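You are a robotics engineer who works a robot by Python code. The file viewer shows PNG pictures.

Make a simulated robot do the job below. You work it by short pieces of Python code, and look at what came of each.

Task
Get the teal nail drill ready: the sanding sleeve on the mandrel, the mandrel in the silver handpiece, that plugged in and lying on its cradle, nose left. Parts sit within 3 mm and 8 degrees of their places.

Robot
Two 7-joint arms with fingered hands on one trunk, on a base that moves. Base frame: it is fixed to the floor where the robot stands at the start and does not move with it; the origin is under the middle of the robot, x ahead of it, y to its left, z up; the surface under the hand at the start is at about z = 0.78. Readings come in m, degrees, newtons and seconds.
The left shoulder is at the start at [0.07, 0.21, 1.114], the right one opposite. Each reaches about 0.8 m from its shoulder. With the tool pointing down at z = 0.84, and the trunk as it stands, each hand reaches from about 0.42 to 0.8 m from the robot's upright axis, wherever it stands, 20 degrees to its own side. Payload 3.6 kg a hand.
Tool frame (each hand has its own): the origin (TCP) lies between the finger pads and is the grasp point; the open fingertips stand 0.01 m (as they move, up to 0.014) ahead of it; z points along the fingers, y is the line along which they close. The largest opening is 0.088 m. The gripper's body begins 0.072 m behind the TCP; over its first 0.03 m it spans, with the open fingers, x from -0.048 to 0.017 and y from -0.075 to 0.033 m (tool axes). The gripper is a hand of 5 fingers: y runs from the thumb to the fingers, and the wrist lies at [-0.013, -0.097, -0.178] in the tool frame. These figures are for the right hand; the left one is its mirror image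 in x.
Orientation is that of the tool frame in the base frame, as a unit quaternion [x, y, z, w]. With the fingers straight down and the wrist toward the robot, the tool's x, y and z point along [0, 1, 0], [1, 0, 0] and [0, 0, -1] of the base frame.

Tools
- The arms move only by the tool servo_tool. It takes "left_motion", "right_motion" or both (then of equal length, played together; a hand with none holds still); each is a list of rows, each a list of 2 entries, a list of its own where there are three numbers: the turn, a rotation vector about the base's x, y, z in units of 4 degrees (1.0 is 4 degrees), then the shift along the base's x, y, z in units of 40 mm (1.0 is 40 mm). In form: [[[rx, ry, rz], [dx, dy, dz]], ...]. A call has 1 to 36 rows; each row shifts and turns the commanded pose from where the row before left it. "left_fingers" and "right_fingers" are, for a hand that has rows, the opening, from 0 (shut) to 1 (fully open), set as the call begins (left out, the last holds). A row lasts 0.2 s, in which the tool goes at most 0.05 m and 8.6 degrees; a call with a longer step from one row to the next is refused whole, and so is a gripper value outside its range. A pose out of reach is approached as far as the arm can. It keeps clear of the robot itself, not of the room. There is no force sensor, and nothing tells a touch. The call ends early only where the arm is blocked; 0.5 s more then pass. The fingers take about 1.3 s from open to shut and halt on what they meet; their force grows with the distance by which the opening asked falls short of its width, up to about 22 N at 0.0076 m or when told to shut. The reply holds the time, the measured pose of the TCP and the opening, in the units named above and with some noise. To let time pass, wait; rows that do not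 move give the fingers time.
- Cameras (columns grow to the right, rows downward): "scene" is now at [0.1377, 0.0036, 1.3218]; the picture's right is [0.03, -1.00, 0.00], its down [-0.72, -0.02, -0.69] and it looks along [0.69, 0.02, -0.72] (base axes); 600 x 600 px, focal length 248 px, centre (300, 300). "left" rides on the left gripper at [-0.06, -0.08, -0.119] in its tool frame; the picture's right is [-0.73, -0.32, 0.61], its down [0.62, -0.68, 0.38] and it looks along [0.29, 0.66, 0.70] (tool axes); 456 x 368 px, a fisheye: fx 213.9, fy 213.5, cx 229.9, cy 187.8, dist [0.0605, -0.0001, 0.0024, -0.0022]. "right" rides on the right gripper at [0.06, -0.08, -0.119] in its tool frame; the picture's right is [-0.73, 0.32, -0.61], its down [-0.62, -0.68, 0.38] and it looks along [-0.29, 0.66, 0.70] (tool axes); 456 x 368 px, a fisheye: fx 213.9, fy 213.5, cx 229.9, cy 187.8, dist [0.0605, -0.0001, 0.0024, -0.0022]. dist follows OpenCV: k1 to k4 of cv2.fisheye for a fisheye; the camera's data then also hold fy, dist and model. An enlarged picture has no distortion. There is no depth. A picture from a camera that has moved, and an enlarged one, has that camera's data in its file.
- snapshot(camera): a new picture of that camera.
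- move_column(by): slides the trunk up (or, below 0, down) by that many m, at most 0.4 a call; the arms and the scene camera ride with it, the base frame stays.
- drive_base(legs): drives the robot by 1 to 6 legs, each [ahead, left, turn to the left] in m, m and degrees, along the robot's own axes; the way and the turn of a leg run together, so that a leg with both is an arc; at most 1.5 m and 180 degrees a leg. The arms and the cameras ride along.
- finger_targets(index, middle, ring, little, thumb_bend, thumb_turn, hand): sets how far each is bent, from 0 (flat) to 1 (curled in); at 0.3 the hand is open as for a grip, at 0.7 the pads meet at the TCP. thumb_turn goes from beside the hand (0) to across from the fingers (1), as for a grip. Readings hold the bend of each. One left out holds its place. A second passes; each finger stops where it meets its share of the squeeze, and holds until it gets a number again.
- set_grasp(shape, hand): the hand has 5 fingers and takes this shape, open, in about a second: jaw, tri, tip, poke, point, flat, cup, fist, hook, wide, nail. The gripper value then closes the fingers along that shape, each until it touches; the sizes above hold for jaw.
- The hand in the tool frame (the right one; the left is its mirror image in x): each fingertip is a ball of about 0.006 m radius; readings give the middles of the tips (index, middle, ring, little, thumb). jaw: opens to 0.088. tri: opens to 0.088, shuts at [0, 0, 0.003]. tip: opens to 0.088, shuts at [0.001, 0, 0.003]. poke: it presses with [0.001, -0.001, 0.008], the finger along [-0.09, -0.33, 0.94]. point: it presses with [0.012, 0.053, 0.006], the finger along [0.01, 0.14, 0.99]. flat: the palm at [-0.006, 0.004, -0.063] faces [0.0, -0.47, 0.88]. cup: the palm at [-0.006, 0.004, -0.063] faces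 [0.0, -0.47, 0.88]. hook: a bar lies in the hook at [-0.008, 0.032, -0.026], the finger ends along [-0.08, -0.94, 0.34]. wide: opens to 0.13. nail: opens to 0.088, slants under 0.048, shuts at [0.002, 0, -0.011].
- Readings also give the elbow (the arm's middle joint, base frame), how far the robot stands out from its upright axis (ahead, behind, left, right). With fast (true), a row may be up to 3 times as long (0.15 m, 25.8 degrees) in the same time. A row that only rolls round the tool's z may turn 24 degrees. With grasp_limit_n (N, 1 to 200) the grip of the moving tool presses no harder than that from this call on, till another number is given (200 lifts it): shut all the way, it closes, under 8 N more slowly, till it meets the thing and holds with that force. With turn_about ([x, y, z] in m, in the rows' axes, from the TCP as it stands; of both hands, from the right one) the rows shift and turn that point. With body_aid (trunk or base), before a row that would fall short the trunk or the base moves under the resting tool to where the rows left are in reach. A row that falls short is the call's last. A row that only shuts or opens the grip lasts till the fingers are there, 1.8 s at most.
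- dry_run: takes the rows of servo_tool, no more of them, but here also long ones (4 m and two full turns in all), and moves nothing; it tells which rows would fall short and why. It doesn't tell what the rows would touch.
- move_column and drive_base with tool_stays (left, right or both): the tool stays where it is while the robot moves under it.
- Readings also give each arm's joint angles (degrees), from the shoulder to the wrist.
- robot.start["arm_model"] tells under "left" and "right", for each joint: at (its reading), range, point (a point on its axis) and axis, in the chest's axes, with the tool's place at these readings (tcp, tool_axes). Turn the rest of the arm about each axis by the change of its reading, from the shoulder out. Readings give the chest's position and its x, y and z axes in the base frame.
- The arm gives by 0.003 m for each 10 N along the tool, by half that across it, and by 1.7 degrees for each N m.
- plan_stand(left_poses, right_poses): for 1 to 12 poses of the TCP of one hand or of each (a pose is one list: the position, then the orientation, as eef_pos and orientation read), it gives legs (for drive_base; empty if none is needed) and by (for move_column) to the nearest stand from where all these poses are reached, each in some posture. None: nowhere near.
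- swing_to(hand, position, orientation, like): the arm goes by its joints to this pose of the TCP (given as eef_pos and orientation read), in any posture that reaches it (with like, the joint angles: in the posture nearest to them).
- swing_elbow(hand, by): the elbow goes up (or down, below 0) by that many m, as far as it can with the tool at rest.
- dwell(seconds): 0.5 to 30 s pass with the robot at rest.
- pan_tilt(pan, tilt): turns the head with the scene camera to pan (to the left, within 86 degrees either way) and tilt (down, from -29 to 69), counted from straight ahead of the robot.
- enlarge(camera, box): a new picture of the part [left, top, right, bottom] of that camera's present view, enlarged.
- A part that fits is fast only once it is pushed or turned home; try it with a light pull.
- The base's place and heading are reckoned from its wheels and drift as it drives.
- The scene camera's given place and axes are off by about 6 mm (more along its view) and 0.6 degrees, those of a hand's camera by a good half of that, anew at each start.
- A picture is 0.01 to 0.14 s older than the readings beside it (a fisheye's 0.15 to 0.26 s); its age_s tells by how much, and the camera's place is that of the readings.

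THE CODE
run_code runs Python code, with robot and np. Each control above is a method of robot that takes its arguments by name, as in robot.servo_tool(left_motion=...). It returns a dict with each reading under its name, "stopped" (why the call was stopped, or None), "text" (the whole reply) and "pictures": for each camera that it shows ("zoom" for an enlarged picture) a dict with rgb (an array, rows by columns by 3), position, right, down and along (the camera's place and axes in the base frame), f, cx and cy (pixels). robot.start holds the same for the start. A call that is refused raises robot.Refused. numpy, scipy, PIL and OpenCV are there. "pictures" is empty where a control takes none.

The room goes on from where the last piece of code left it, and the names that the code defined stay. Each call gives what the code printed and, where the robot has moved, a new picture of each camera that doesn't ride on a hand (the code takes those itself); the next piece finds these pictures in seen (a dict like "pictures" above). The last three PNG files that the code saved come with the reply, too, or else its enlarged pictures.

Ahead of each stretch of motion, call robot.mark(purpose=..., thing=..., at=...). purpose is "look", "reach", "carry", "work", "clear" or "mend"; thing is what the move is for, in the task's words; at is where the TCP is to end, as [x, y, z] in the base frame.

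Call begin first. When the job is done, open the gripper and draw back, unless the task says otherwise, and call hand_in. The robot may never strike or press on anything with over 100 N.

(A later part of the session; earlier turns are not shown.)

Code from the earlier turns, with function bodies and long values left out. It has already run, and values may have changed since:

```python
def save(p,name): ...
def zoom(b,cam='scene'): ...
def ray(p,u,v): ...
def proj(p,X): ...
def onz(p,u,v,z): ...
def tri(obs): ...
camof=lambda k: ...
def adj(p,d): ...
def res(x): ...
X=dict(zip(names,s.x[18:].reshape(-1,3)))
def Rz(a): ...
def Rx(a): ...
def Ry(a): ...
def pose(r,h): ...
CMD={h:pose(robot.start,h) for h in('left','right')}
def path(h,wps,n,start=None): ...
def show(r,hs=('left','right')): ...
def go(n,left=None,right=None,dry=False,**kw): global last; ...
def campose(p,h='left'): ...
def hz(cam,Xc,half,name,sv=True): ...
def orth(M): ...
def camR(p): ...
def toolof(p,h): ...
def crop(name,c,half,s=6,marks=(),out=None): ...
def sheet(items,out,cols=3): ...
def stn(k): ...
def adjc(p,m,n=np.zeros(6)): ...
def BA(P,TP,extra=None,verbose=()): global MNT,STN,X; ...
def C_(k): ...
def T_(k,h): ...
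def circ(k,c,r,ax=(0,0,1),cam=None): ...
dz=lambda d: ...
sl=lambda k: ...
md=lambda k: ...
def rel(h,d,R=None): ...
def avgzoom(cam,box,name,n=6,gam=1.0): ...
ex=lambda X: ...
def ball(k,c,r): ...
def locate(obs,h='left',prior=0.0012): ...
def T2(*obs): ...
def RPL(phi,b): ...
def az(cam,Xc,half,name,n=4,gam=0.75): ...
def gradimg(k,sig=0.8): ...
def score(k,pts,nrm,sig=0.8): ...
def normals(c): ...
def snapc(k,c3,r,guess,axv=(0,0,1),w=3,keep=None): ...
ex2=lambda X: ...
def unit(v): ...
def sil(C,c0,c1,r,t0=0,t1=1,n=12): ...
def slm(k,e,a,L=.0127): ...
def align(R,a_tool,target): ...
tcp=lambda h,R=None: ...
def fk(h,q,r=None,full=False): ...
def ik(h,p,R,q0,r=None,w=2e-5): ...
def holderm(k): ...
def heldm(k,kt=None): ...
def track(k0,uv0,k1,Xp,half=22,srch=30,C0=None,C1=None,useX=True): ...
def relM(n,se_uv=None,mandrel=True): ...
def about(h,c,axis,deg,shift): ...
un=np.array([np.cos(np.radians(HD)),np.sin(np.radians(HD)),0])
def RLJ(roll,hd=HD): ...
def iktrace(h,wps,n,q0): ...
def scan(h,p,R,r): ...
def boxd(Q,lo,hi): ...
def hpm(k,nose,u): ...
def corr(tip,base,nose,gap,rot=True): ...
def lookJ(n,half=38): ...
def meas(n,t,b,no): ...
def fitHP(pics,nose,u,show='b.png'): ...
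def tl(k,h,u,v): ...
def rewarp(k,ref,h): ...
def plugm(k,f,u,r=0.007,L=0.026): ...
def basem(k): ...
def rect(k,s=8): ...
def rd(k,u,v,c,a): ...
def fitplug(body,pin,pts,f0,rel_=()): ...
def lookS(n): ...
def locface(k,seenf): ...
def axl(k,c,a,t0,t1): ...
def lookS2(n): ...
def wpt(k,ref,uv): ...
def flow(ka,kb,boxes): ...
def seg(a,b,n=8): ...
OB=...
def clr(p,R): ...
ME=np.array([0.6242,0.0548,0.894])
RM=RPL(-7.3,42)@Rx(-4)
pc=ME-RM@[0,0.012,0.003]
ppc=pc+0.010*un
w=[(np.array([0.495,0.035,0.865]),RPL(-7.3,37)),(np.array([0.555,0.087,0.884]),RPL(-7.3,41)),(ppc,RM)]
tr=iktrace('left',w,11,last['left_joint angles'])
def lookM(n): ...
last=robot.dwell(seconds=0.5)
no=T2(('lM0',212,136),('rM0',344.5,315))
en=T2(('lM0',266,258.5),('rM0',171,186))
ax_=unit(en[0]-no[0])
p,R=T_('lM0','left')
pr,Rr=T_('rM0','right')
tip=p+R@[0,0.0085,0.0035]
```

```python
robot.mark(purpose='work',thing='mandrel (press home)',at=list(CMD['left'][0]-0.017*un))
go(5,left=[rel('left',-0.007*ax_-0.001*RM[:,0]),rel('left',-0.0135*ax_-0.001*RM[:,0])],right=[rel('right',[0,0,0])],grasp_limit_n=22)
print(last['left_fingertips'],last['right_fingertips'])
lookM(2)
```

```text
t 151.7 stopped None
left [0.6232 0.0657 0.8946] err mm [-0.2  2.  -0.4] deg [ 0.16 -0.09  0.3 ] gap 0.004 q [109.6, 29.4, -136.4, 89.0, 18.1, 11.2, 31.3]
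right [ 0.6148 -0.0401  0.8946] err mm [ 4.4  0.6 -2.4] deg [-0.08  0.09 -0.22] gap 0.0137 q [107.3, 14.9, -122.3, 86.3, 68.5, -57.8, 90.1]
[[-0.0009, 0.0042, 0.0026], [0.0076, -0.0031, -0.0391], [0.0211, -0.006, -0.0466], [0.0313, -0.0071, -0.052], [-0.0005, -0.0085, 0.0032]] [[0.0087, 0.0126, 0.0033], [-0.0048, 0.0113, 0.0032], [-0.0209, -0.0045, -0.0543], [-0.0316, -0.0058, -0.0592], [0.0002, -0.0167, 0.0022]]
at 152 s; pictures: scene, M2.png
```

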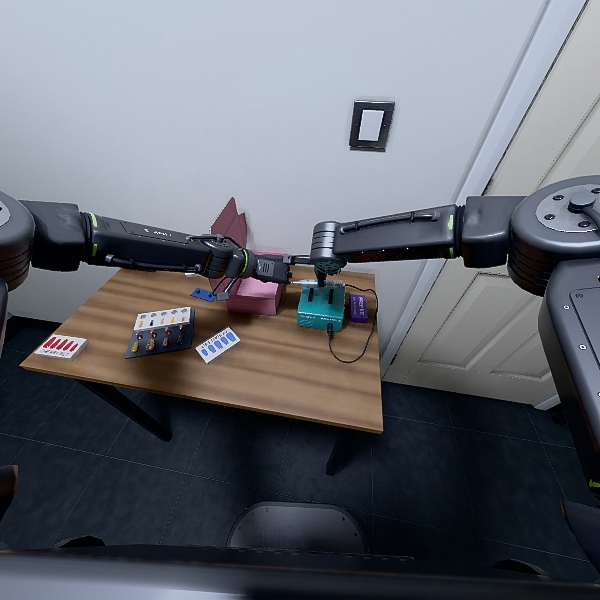

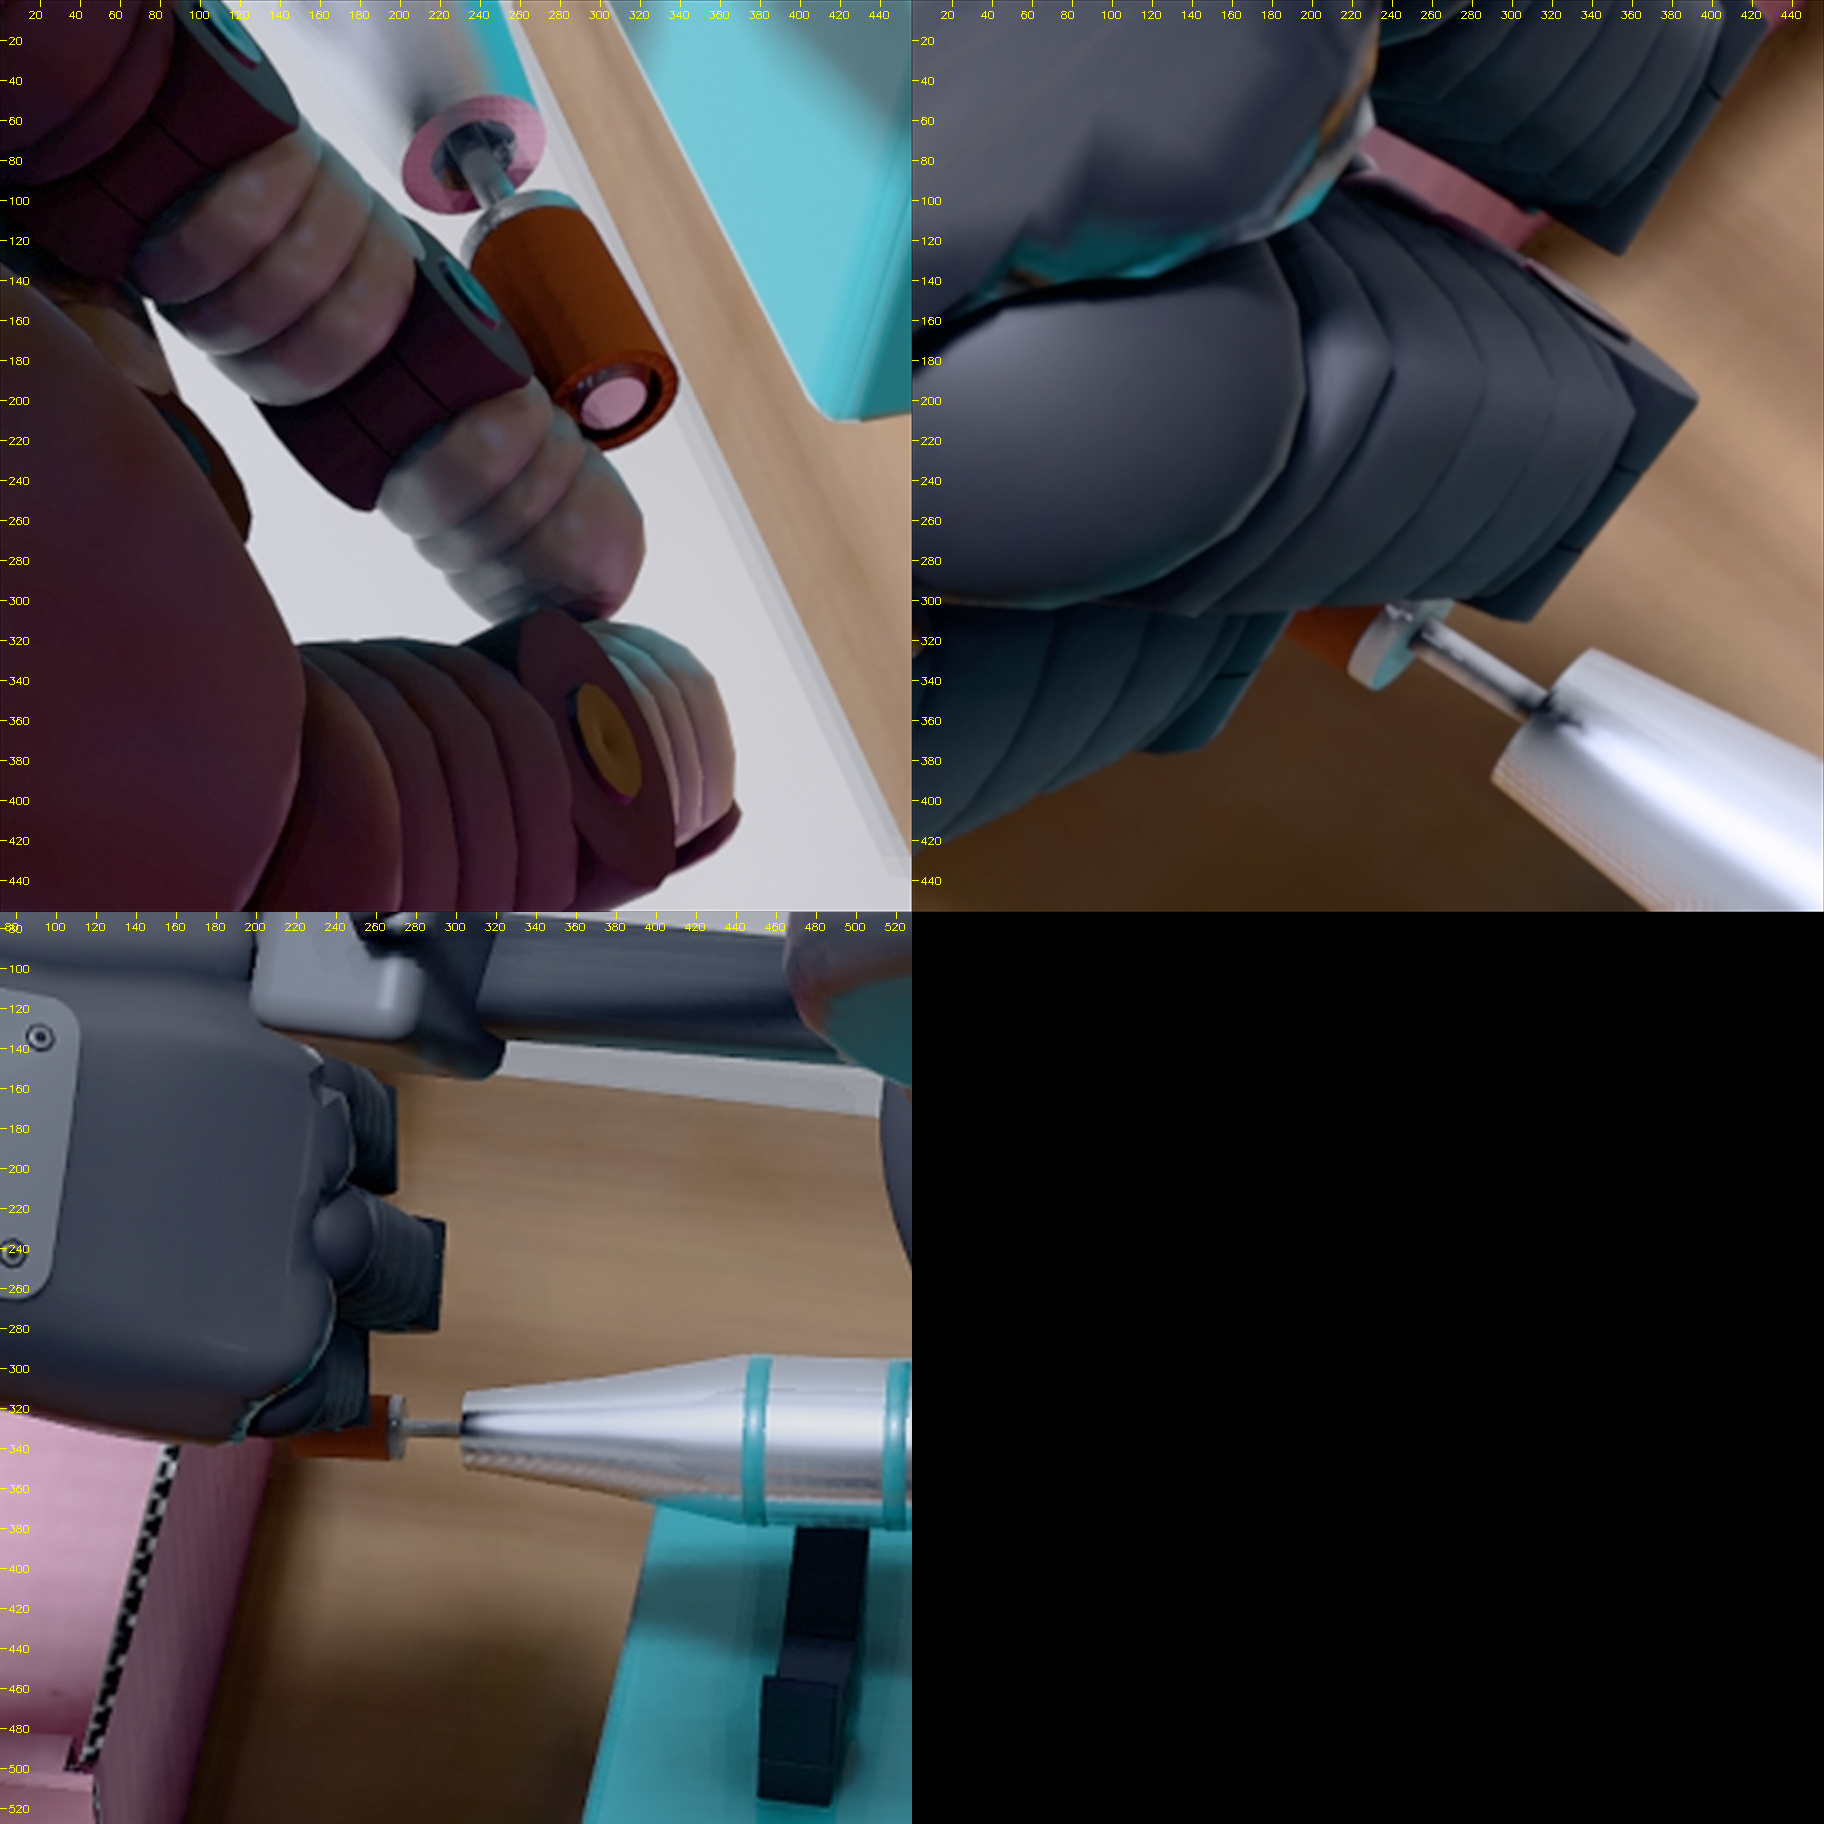

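```python
no2=T2(('lM2',237,77),('rM2',315,357));no2s=T2(('lM2',237,77),('sM2',304,331));print(no2,no2s,no)
print(T2(('lM0',212,136),('sM0',302,304)))
en2=T2(('lM2',308,200),('sM2',218,330));print(en2,T2(('lM0',266,258.5),('sM0',217,297)))
p,R=T_('lM2','left');print(p,R.T@(en2[0]-p))
az('right',pose(last,'right')[0]+0.02*un,80,'rM2b',n=3,gam=0.85);az('scene',pose(last,'right')[0],45,'sM2b',n=3);az('left',pose(last,'right')[0]+0.02*un,60,'lM2b',n=3,gam=0.8)
sheet([('rM2b',(228,228),228,2),('lM2b',(228,228),228,2),('sM2b',(300,300),228,2)],'l.png',2)
```

```text
(array([0.6173, 0.0321, 0.8879]), [0.0008, 0.0008]) (array([0.6162, 0.0329, 0.8883]), [0.0005, 0.0005]) (array([0.6234, 0.0323, 0.8912]), [0.0002, 0.0002])
(array([0.6225, 0.0338, 0.8919]), [0.0005, 0.0005])
(array([0.6174, 0.0554, 0.8868]), [0.0004, 0.0004]) (array([0.6251, 0.0562, 0.8914]), [0.0004, 0.0004])
[0.6235 0.065  0.8939] [-0.0083  0.0101  0.0027]
at 152 s; pictures: l.png
```

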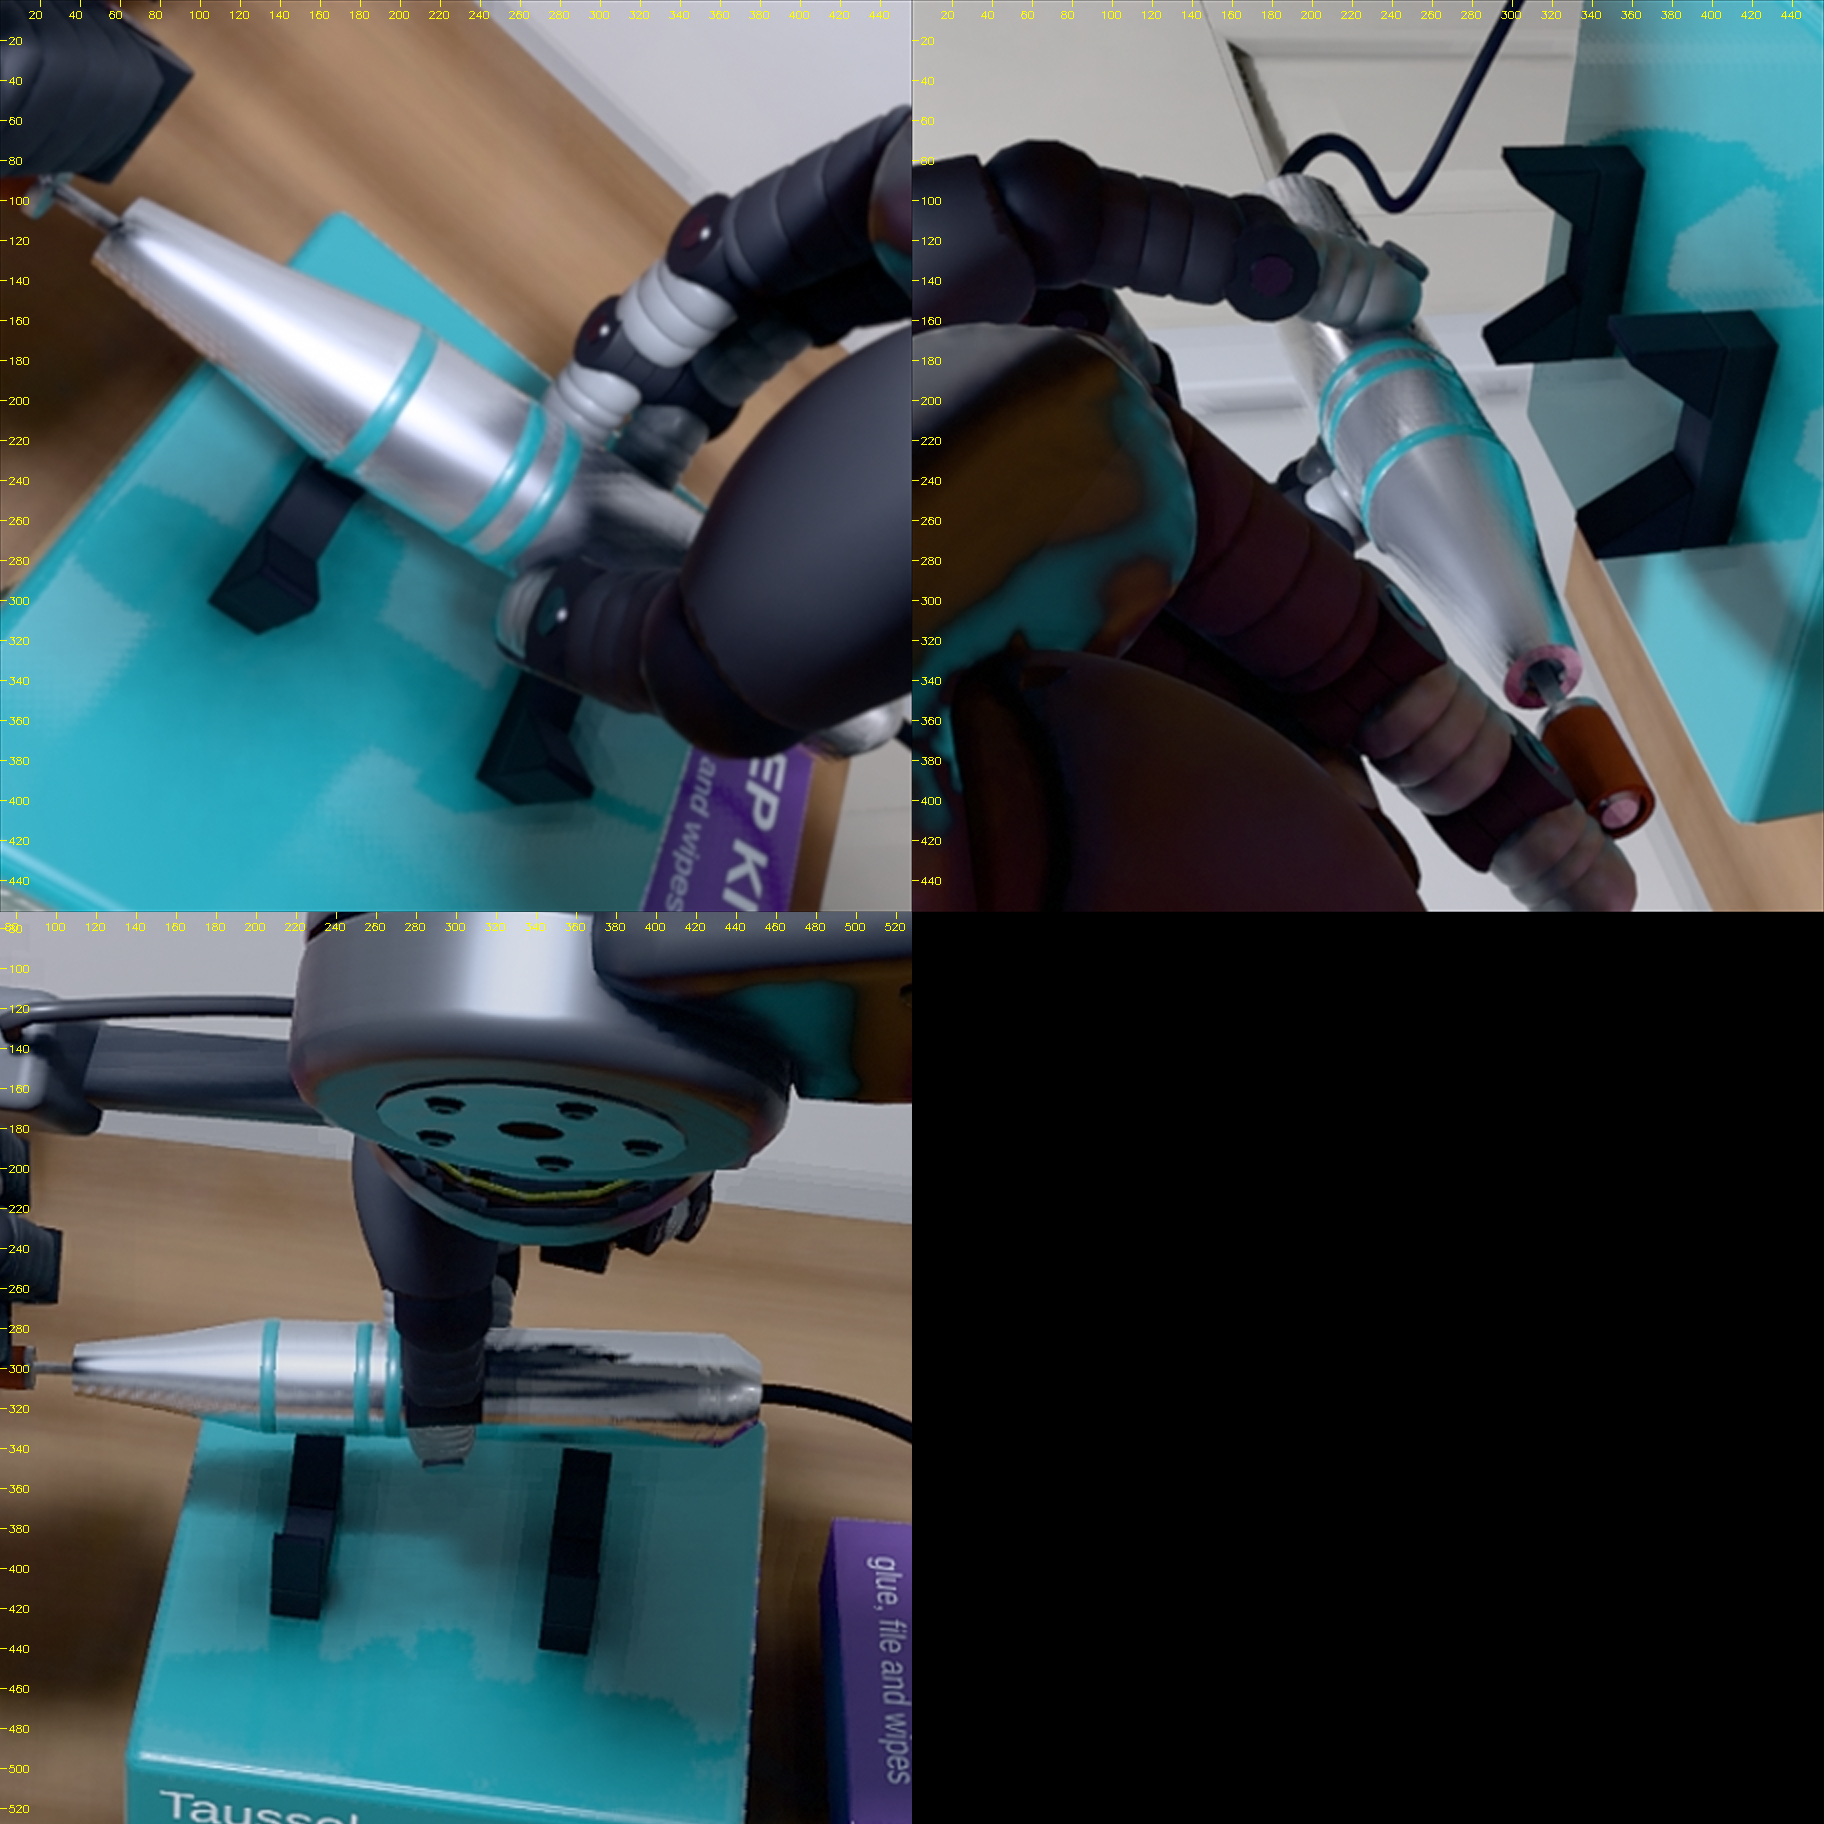

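```python
robot.mark(purpose='mend',thing='mandrel (finger off the sleeve)',at=list(CMD['left'][0]+0.012*un))
go(3,left=[rel('left',0.012*un)])
last=robot.dwell(seconds=0.5);show(last,['left','right']);print(last['left_fingertips'],last['right_fingertips'])
lookM(3)
PR=pose(last,'right')[0]
az('right',PR+0.02*un,80,'rM3b',n=3,gam=0.85);az('scene',PR,45,'sM3b',n=4);az('left',PR+0.02*un-[0,0,0.012],60,'lM3b',n=4,gam=0.65)
sheet([('rM3b',(228,228),228,2),('lM3b',(228,228),228,2),('sM3b',(300,300),228,2)],'m.png',2)
```

```text
t 153.0 stopped None
left [0.6247 0.0759 0.8933] err mm [-0.2  0.3 -1.7] deg [-0.    0.03  0.1 ] gap 0.0046 q [109.7, 30.9, -136.8, 89.0, 17.6, 12.4, 30.9]
t 153.5 stopped None
left [0.6248 0.0761 0.8933] err mm [-0.1  0.5 -1.7] deg [-0.    0.03  0.1 ] gap 0.0058 q [109.7, 30.9, -136.8, 89.0, 17.6, 12.4, 30.9]
right [ 0.6149 -0.0382  0.8957] err mm [ 4.5  2.5 -1.3] deg [ 0.16 -0.01 -0.13] gap 0.0139 q [107.3, 14.8, -122.2, 86.3, 68.6, -57.7, 90.1]
[[-0.0008, 0.0088, 0.0034], [0.0076, -0.0031, -0.0391], [0.0211, -0.006, -0.0466], [0.0313, -0.0071, -0.052], [-0.0005, -0.0085, 0.0032]] [[0.0077, 0.0139, 0.0028], [-0.0087, 0.0111, 0.0033], [-0.0209, -0.0045, -0.0543], [-0.0316, -0.0058, -0.0592], [0.0031, -0.016, 0.0015]]
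at 154 s; pictures: scene, M3.png, m.png
```

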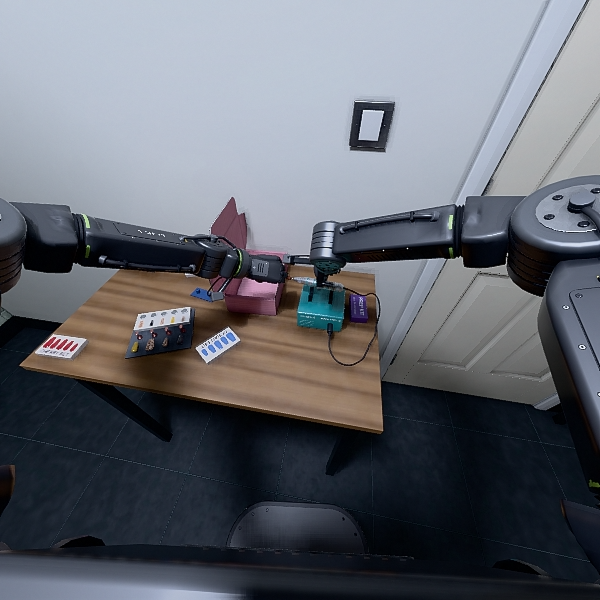

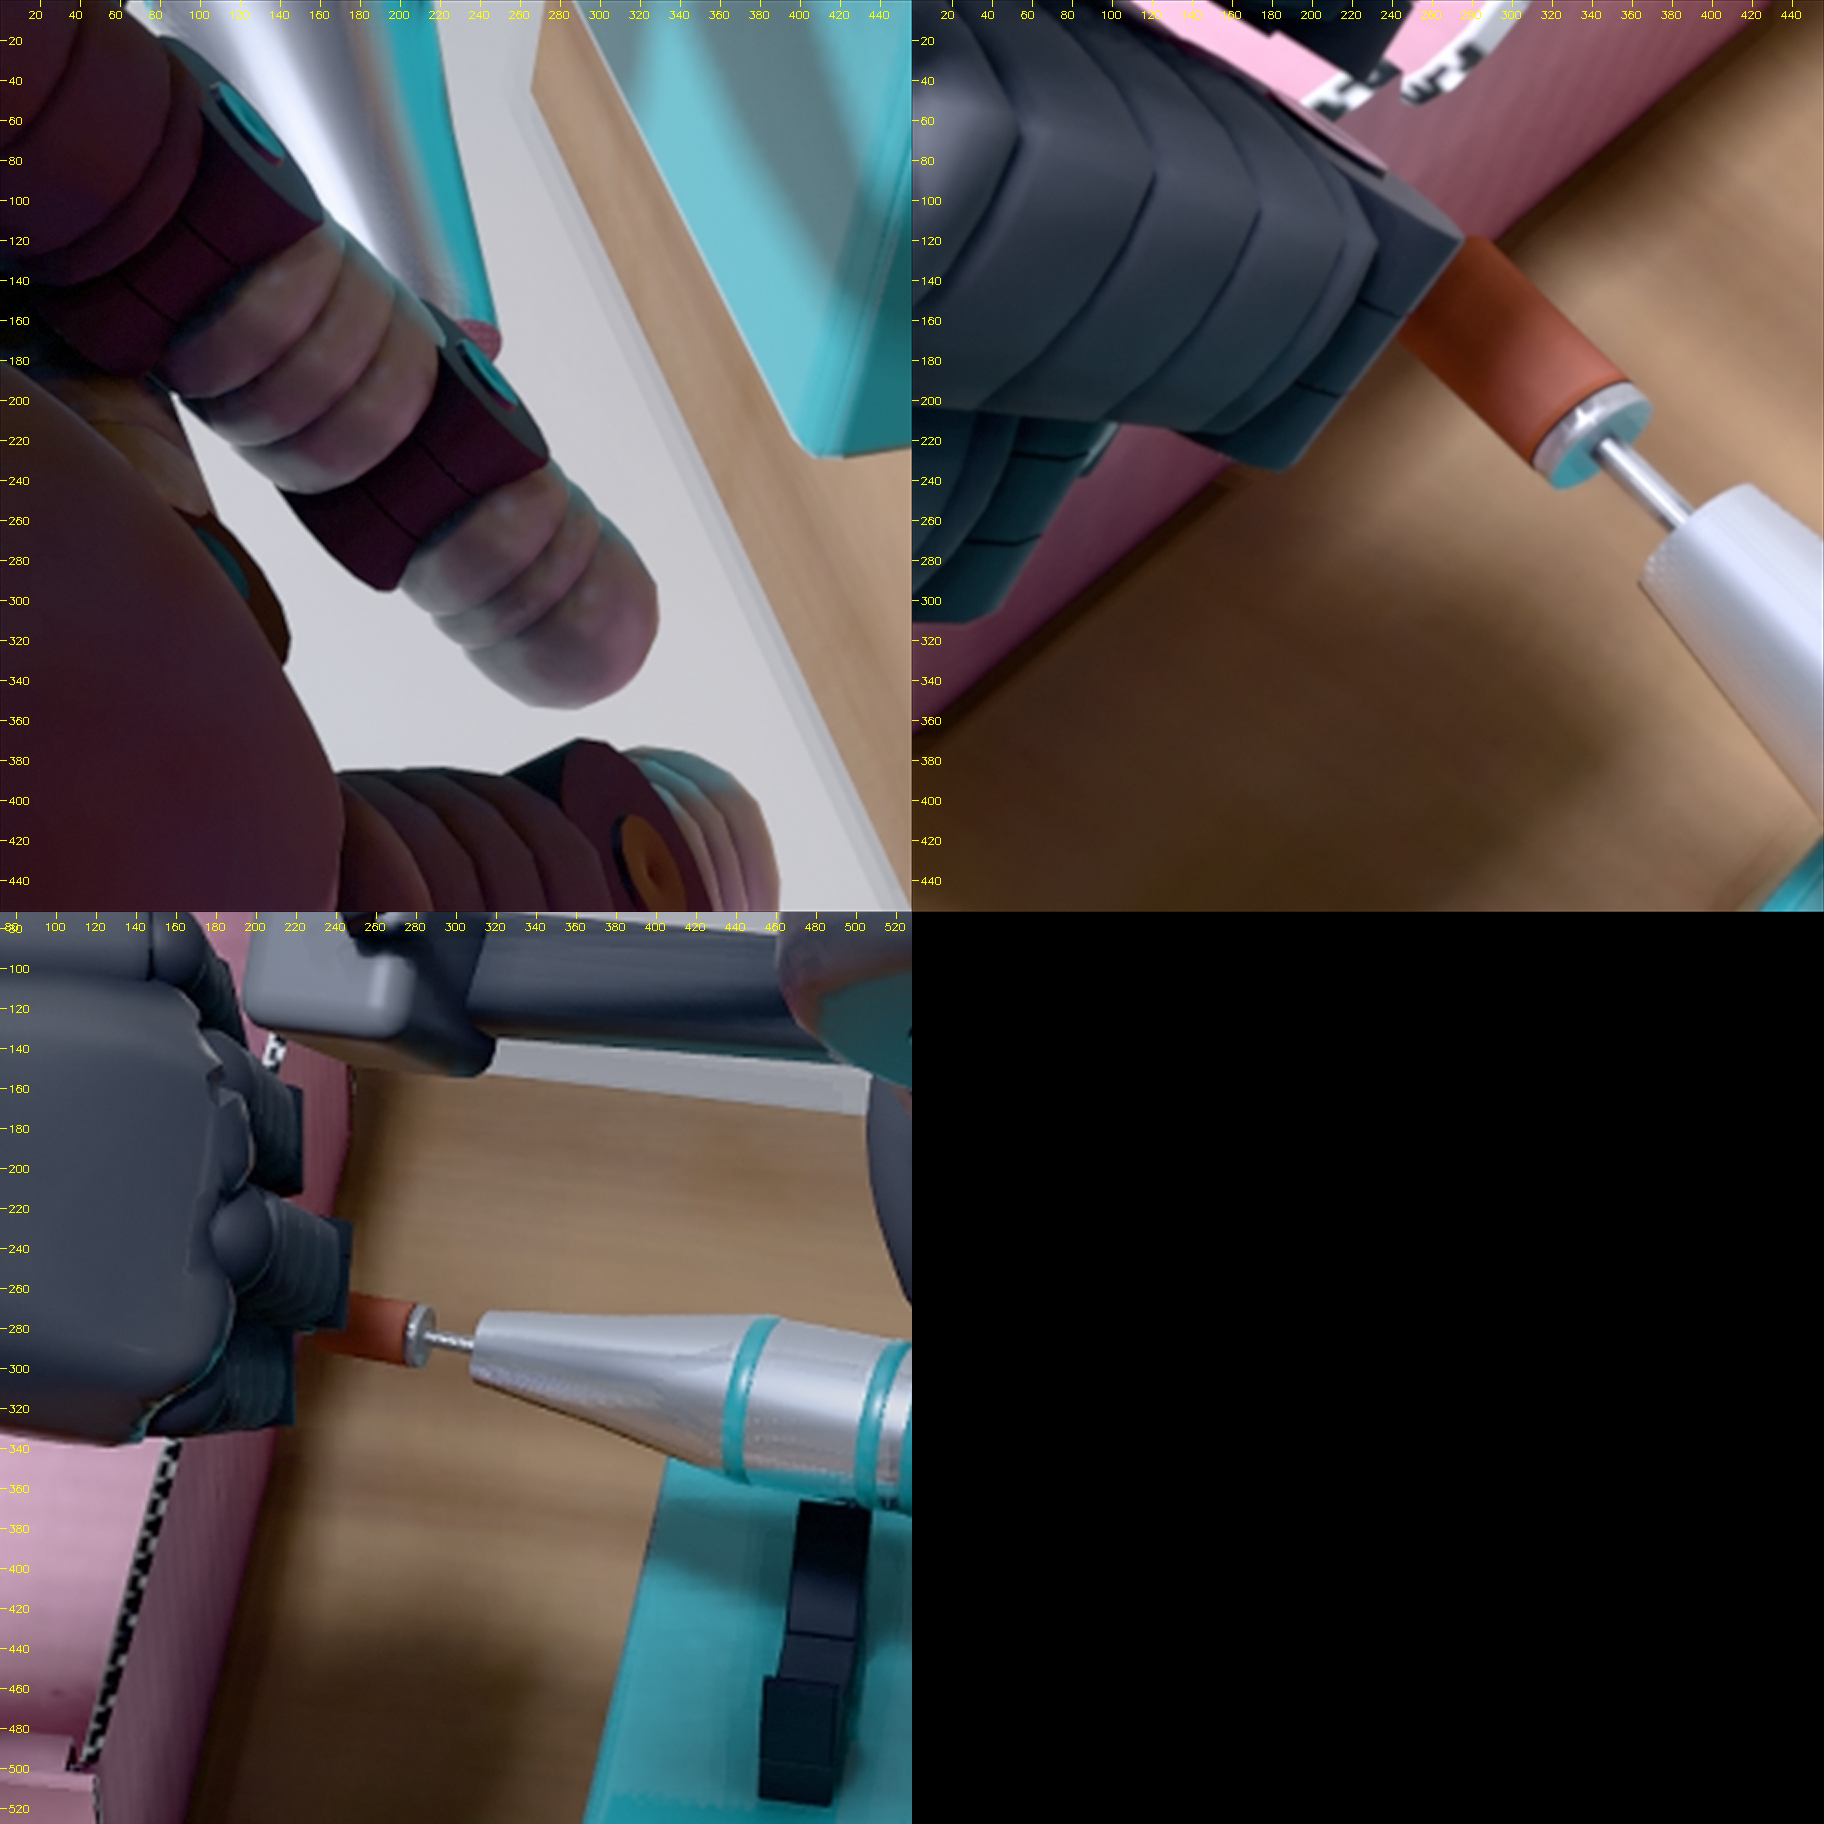

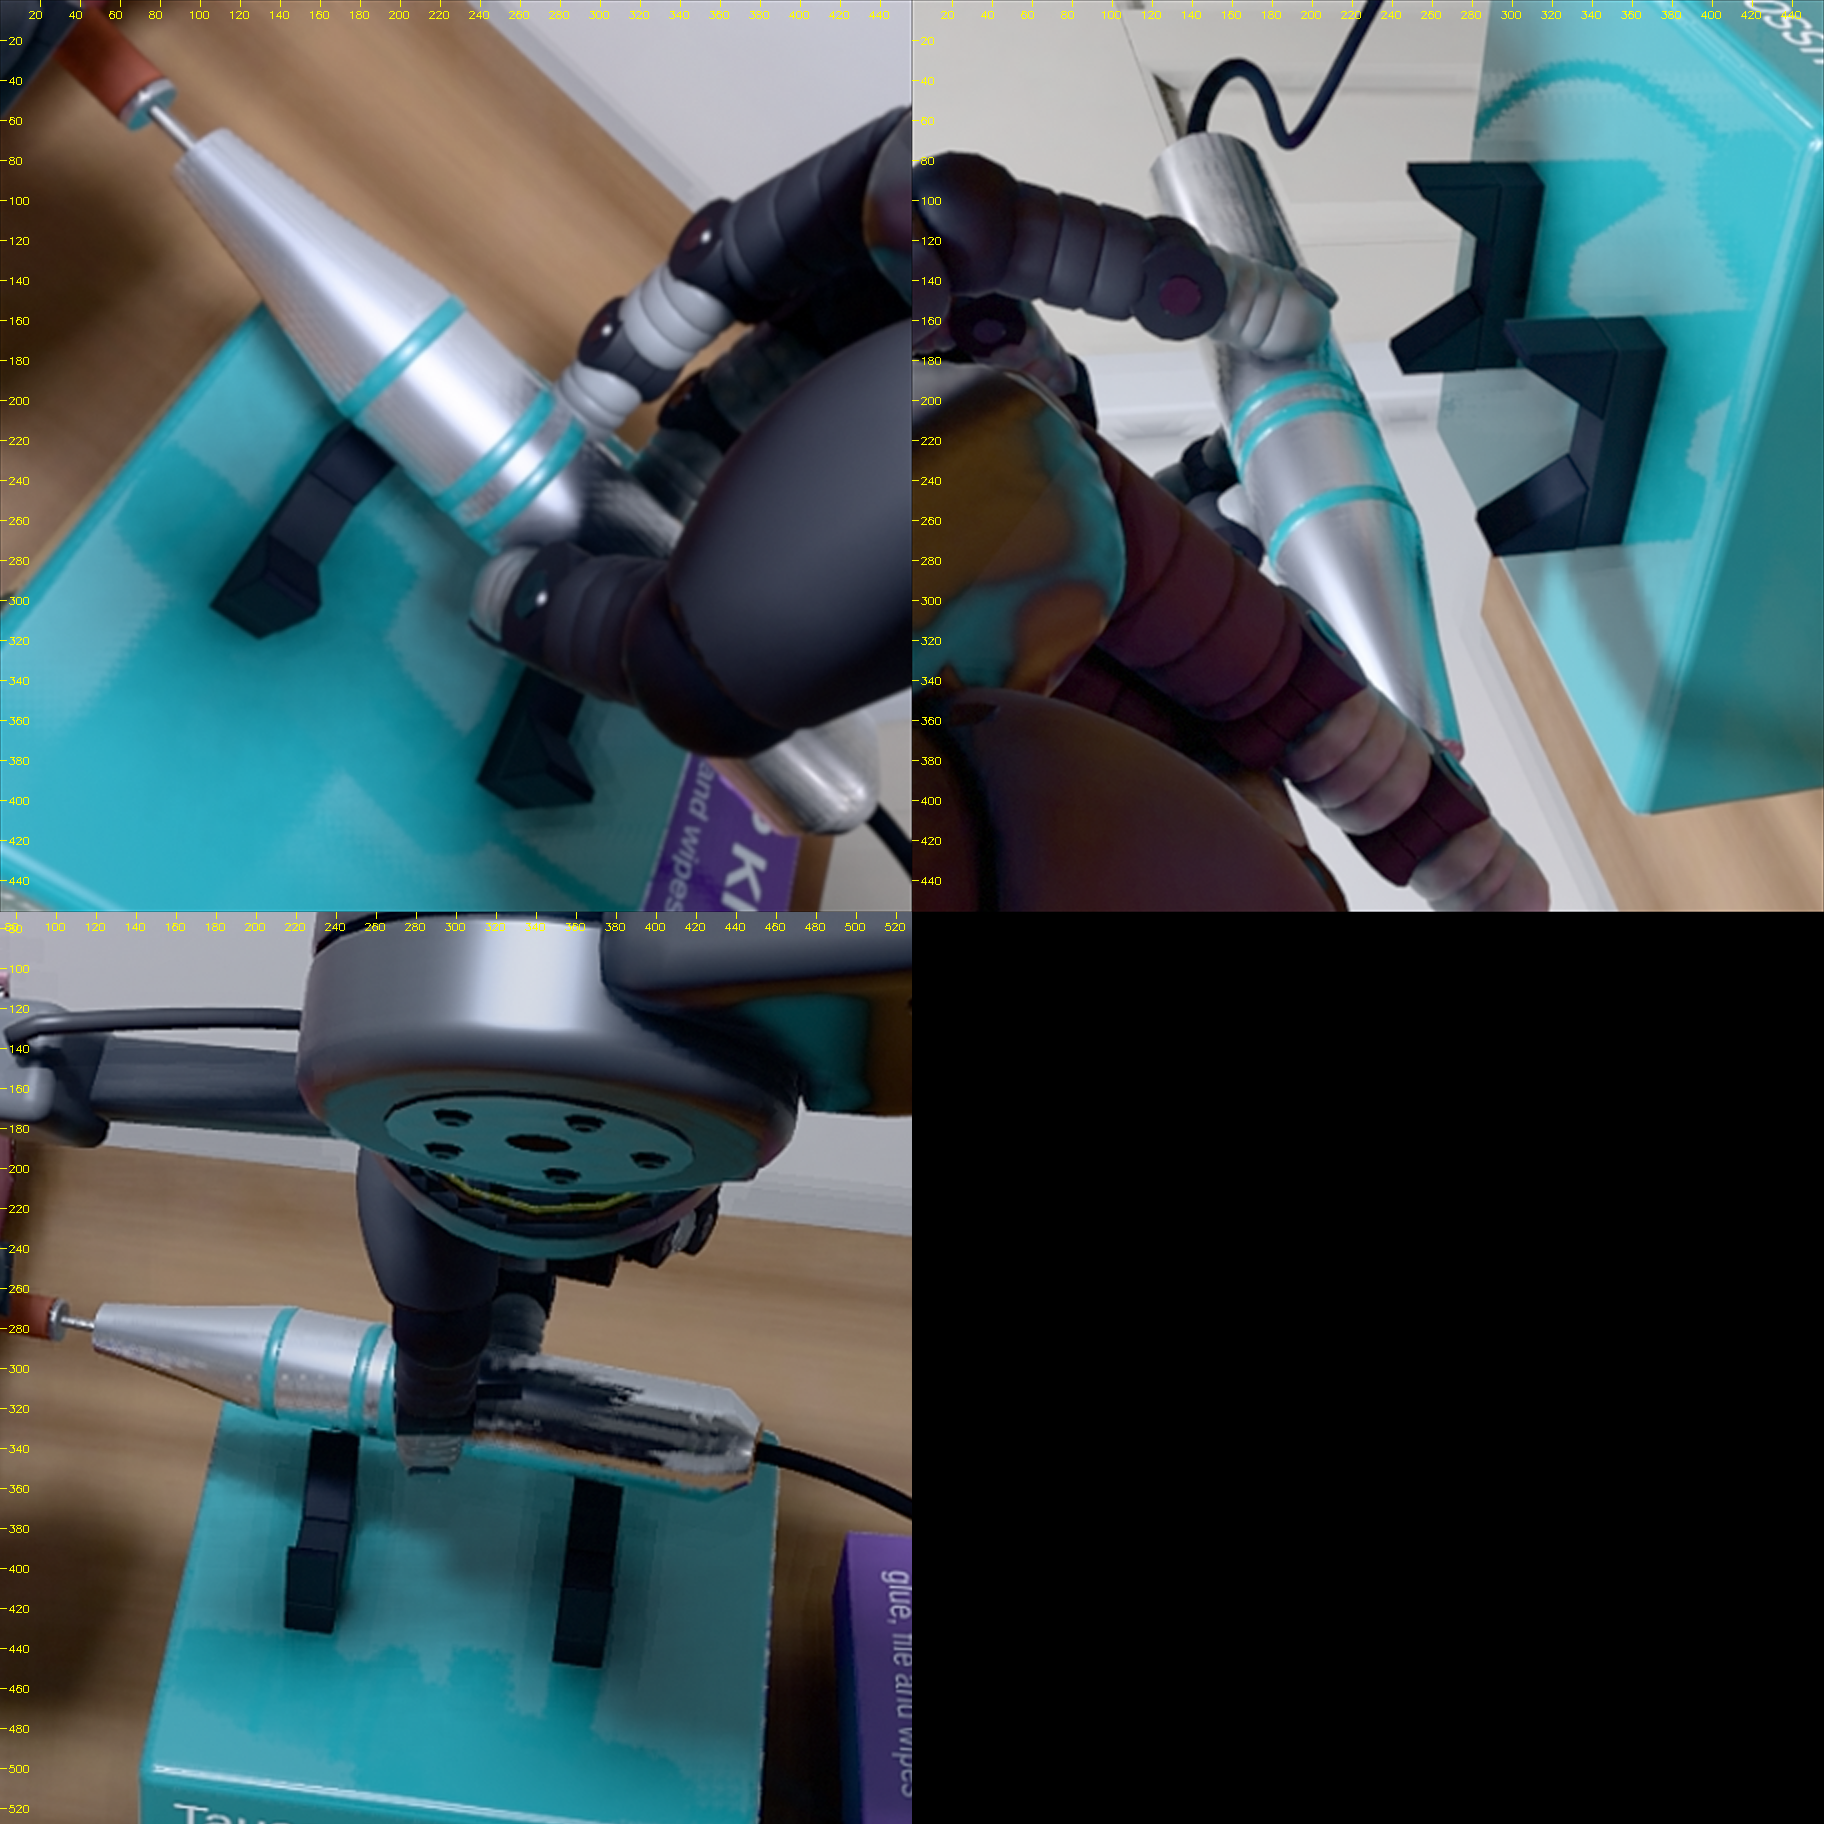

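```python
no=T2(('rM3b',101,77),('sM3b',121,278),('lM3b',263,378));ta=T2(('rM3b',431,404),('sM3b',453,339));print(no,ta)
u3=unit(no[0]-ta[0]);print(u3,np.linalg.norm(no[0]-ta[0]))
no3,u3,x=fitHP(['rM3b','lM3b','sM3b'],no[0],u3,None);print(no3,u3,x,np.degrees(np.arctan2(u3[1],u3[0])))
def cradm(k):
    return [proj(C_(k),X[n]) for n in('cL_b1','cL_b2','cR_b1','cR_b2','cL_f2','cR_f2','cLfloor','cRfloor','tb_fl','tb_bl','tb_br')]
sheet([('rM3b',(228,228),228,2,hpm('rM3b',no3,u3)+cradm('rM3b')),('lM3b',(228,228),228,2,hpm('lM3b',no3,u3)+cradm('lM3b')),('sM3b',(300,300),228,2,hpm('sM3b',no3,u3)+cradm('sM3b'))],'n.png',2)
```

```text
(array([0.6333, 0.031 , 0.8888]), [0.0013, 0.0011, 0.0015]) (array([ 0.5941, -0.0944,  0.8982]), [0.0001, 0.0001])
[ 0.2976  0.952  -0.0714] 0.13171769173201778
[0.6336 0.0294 0.889 ] [ 0.3021  0.9509 -0.0676] [ 0.7401 -0.121  -1.4947  0.2653 -0.2198 -0.3141] 72.37251198167118
at 154 s; pictures: n.png
```

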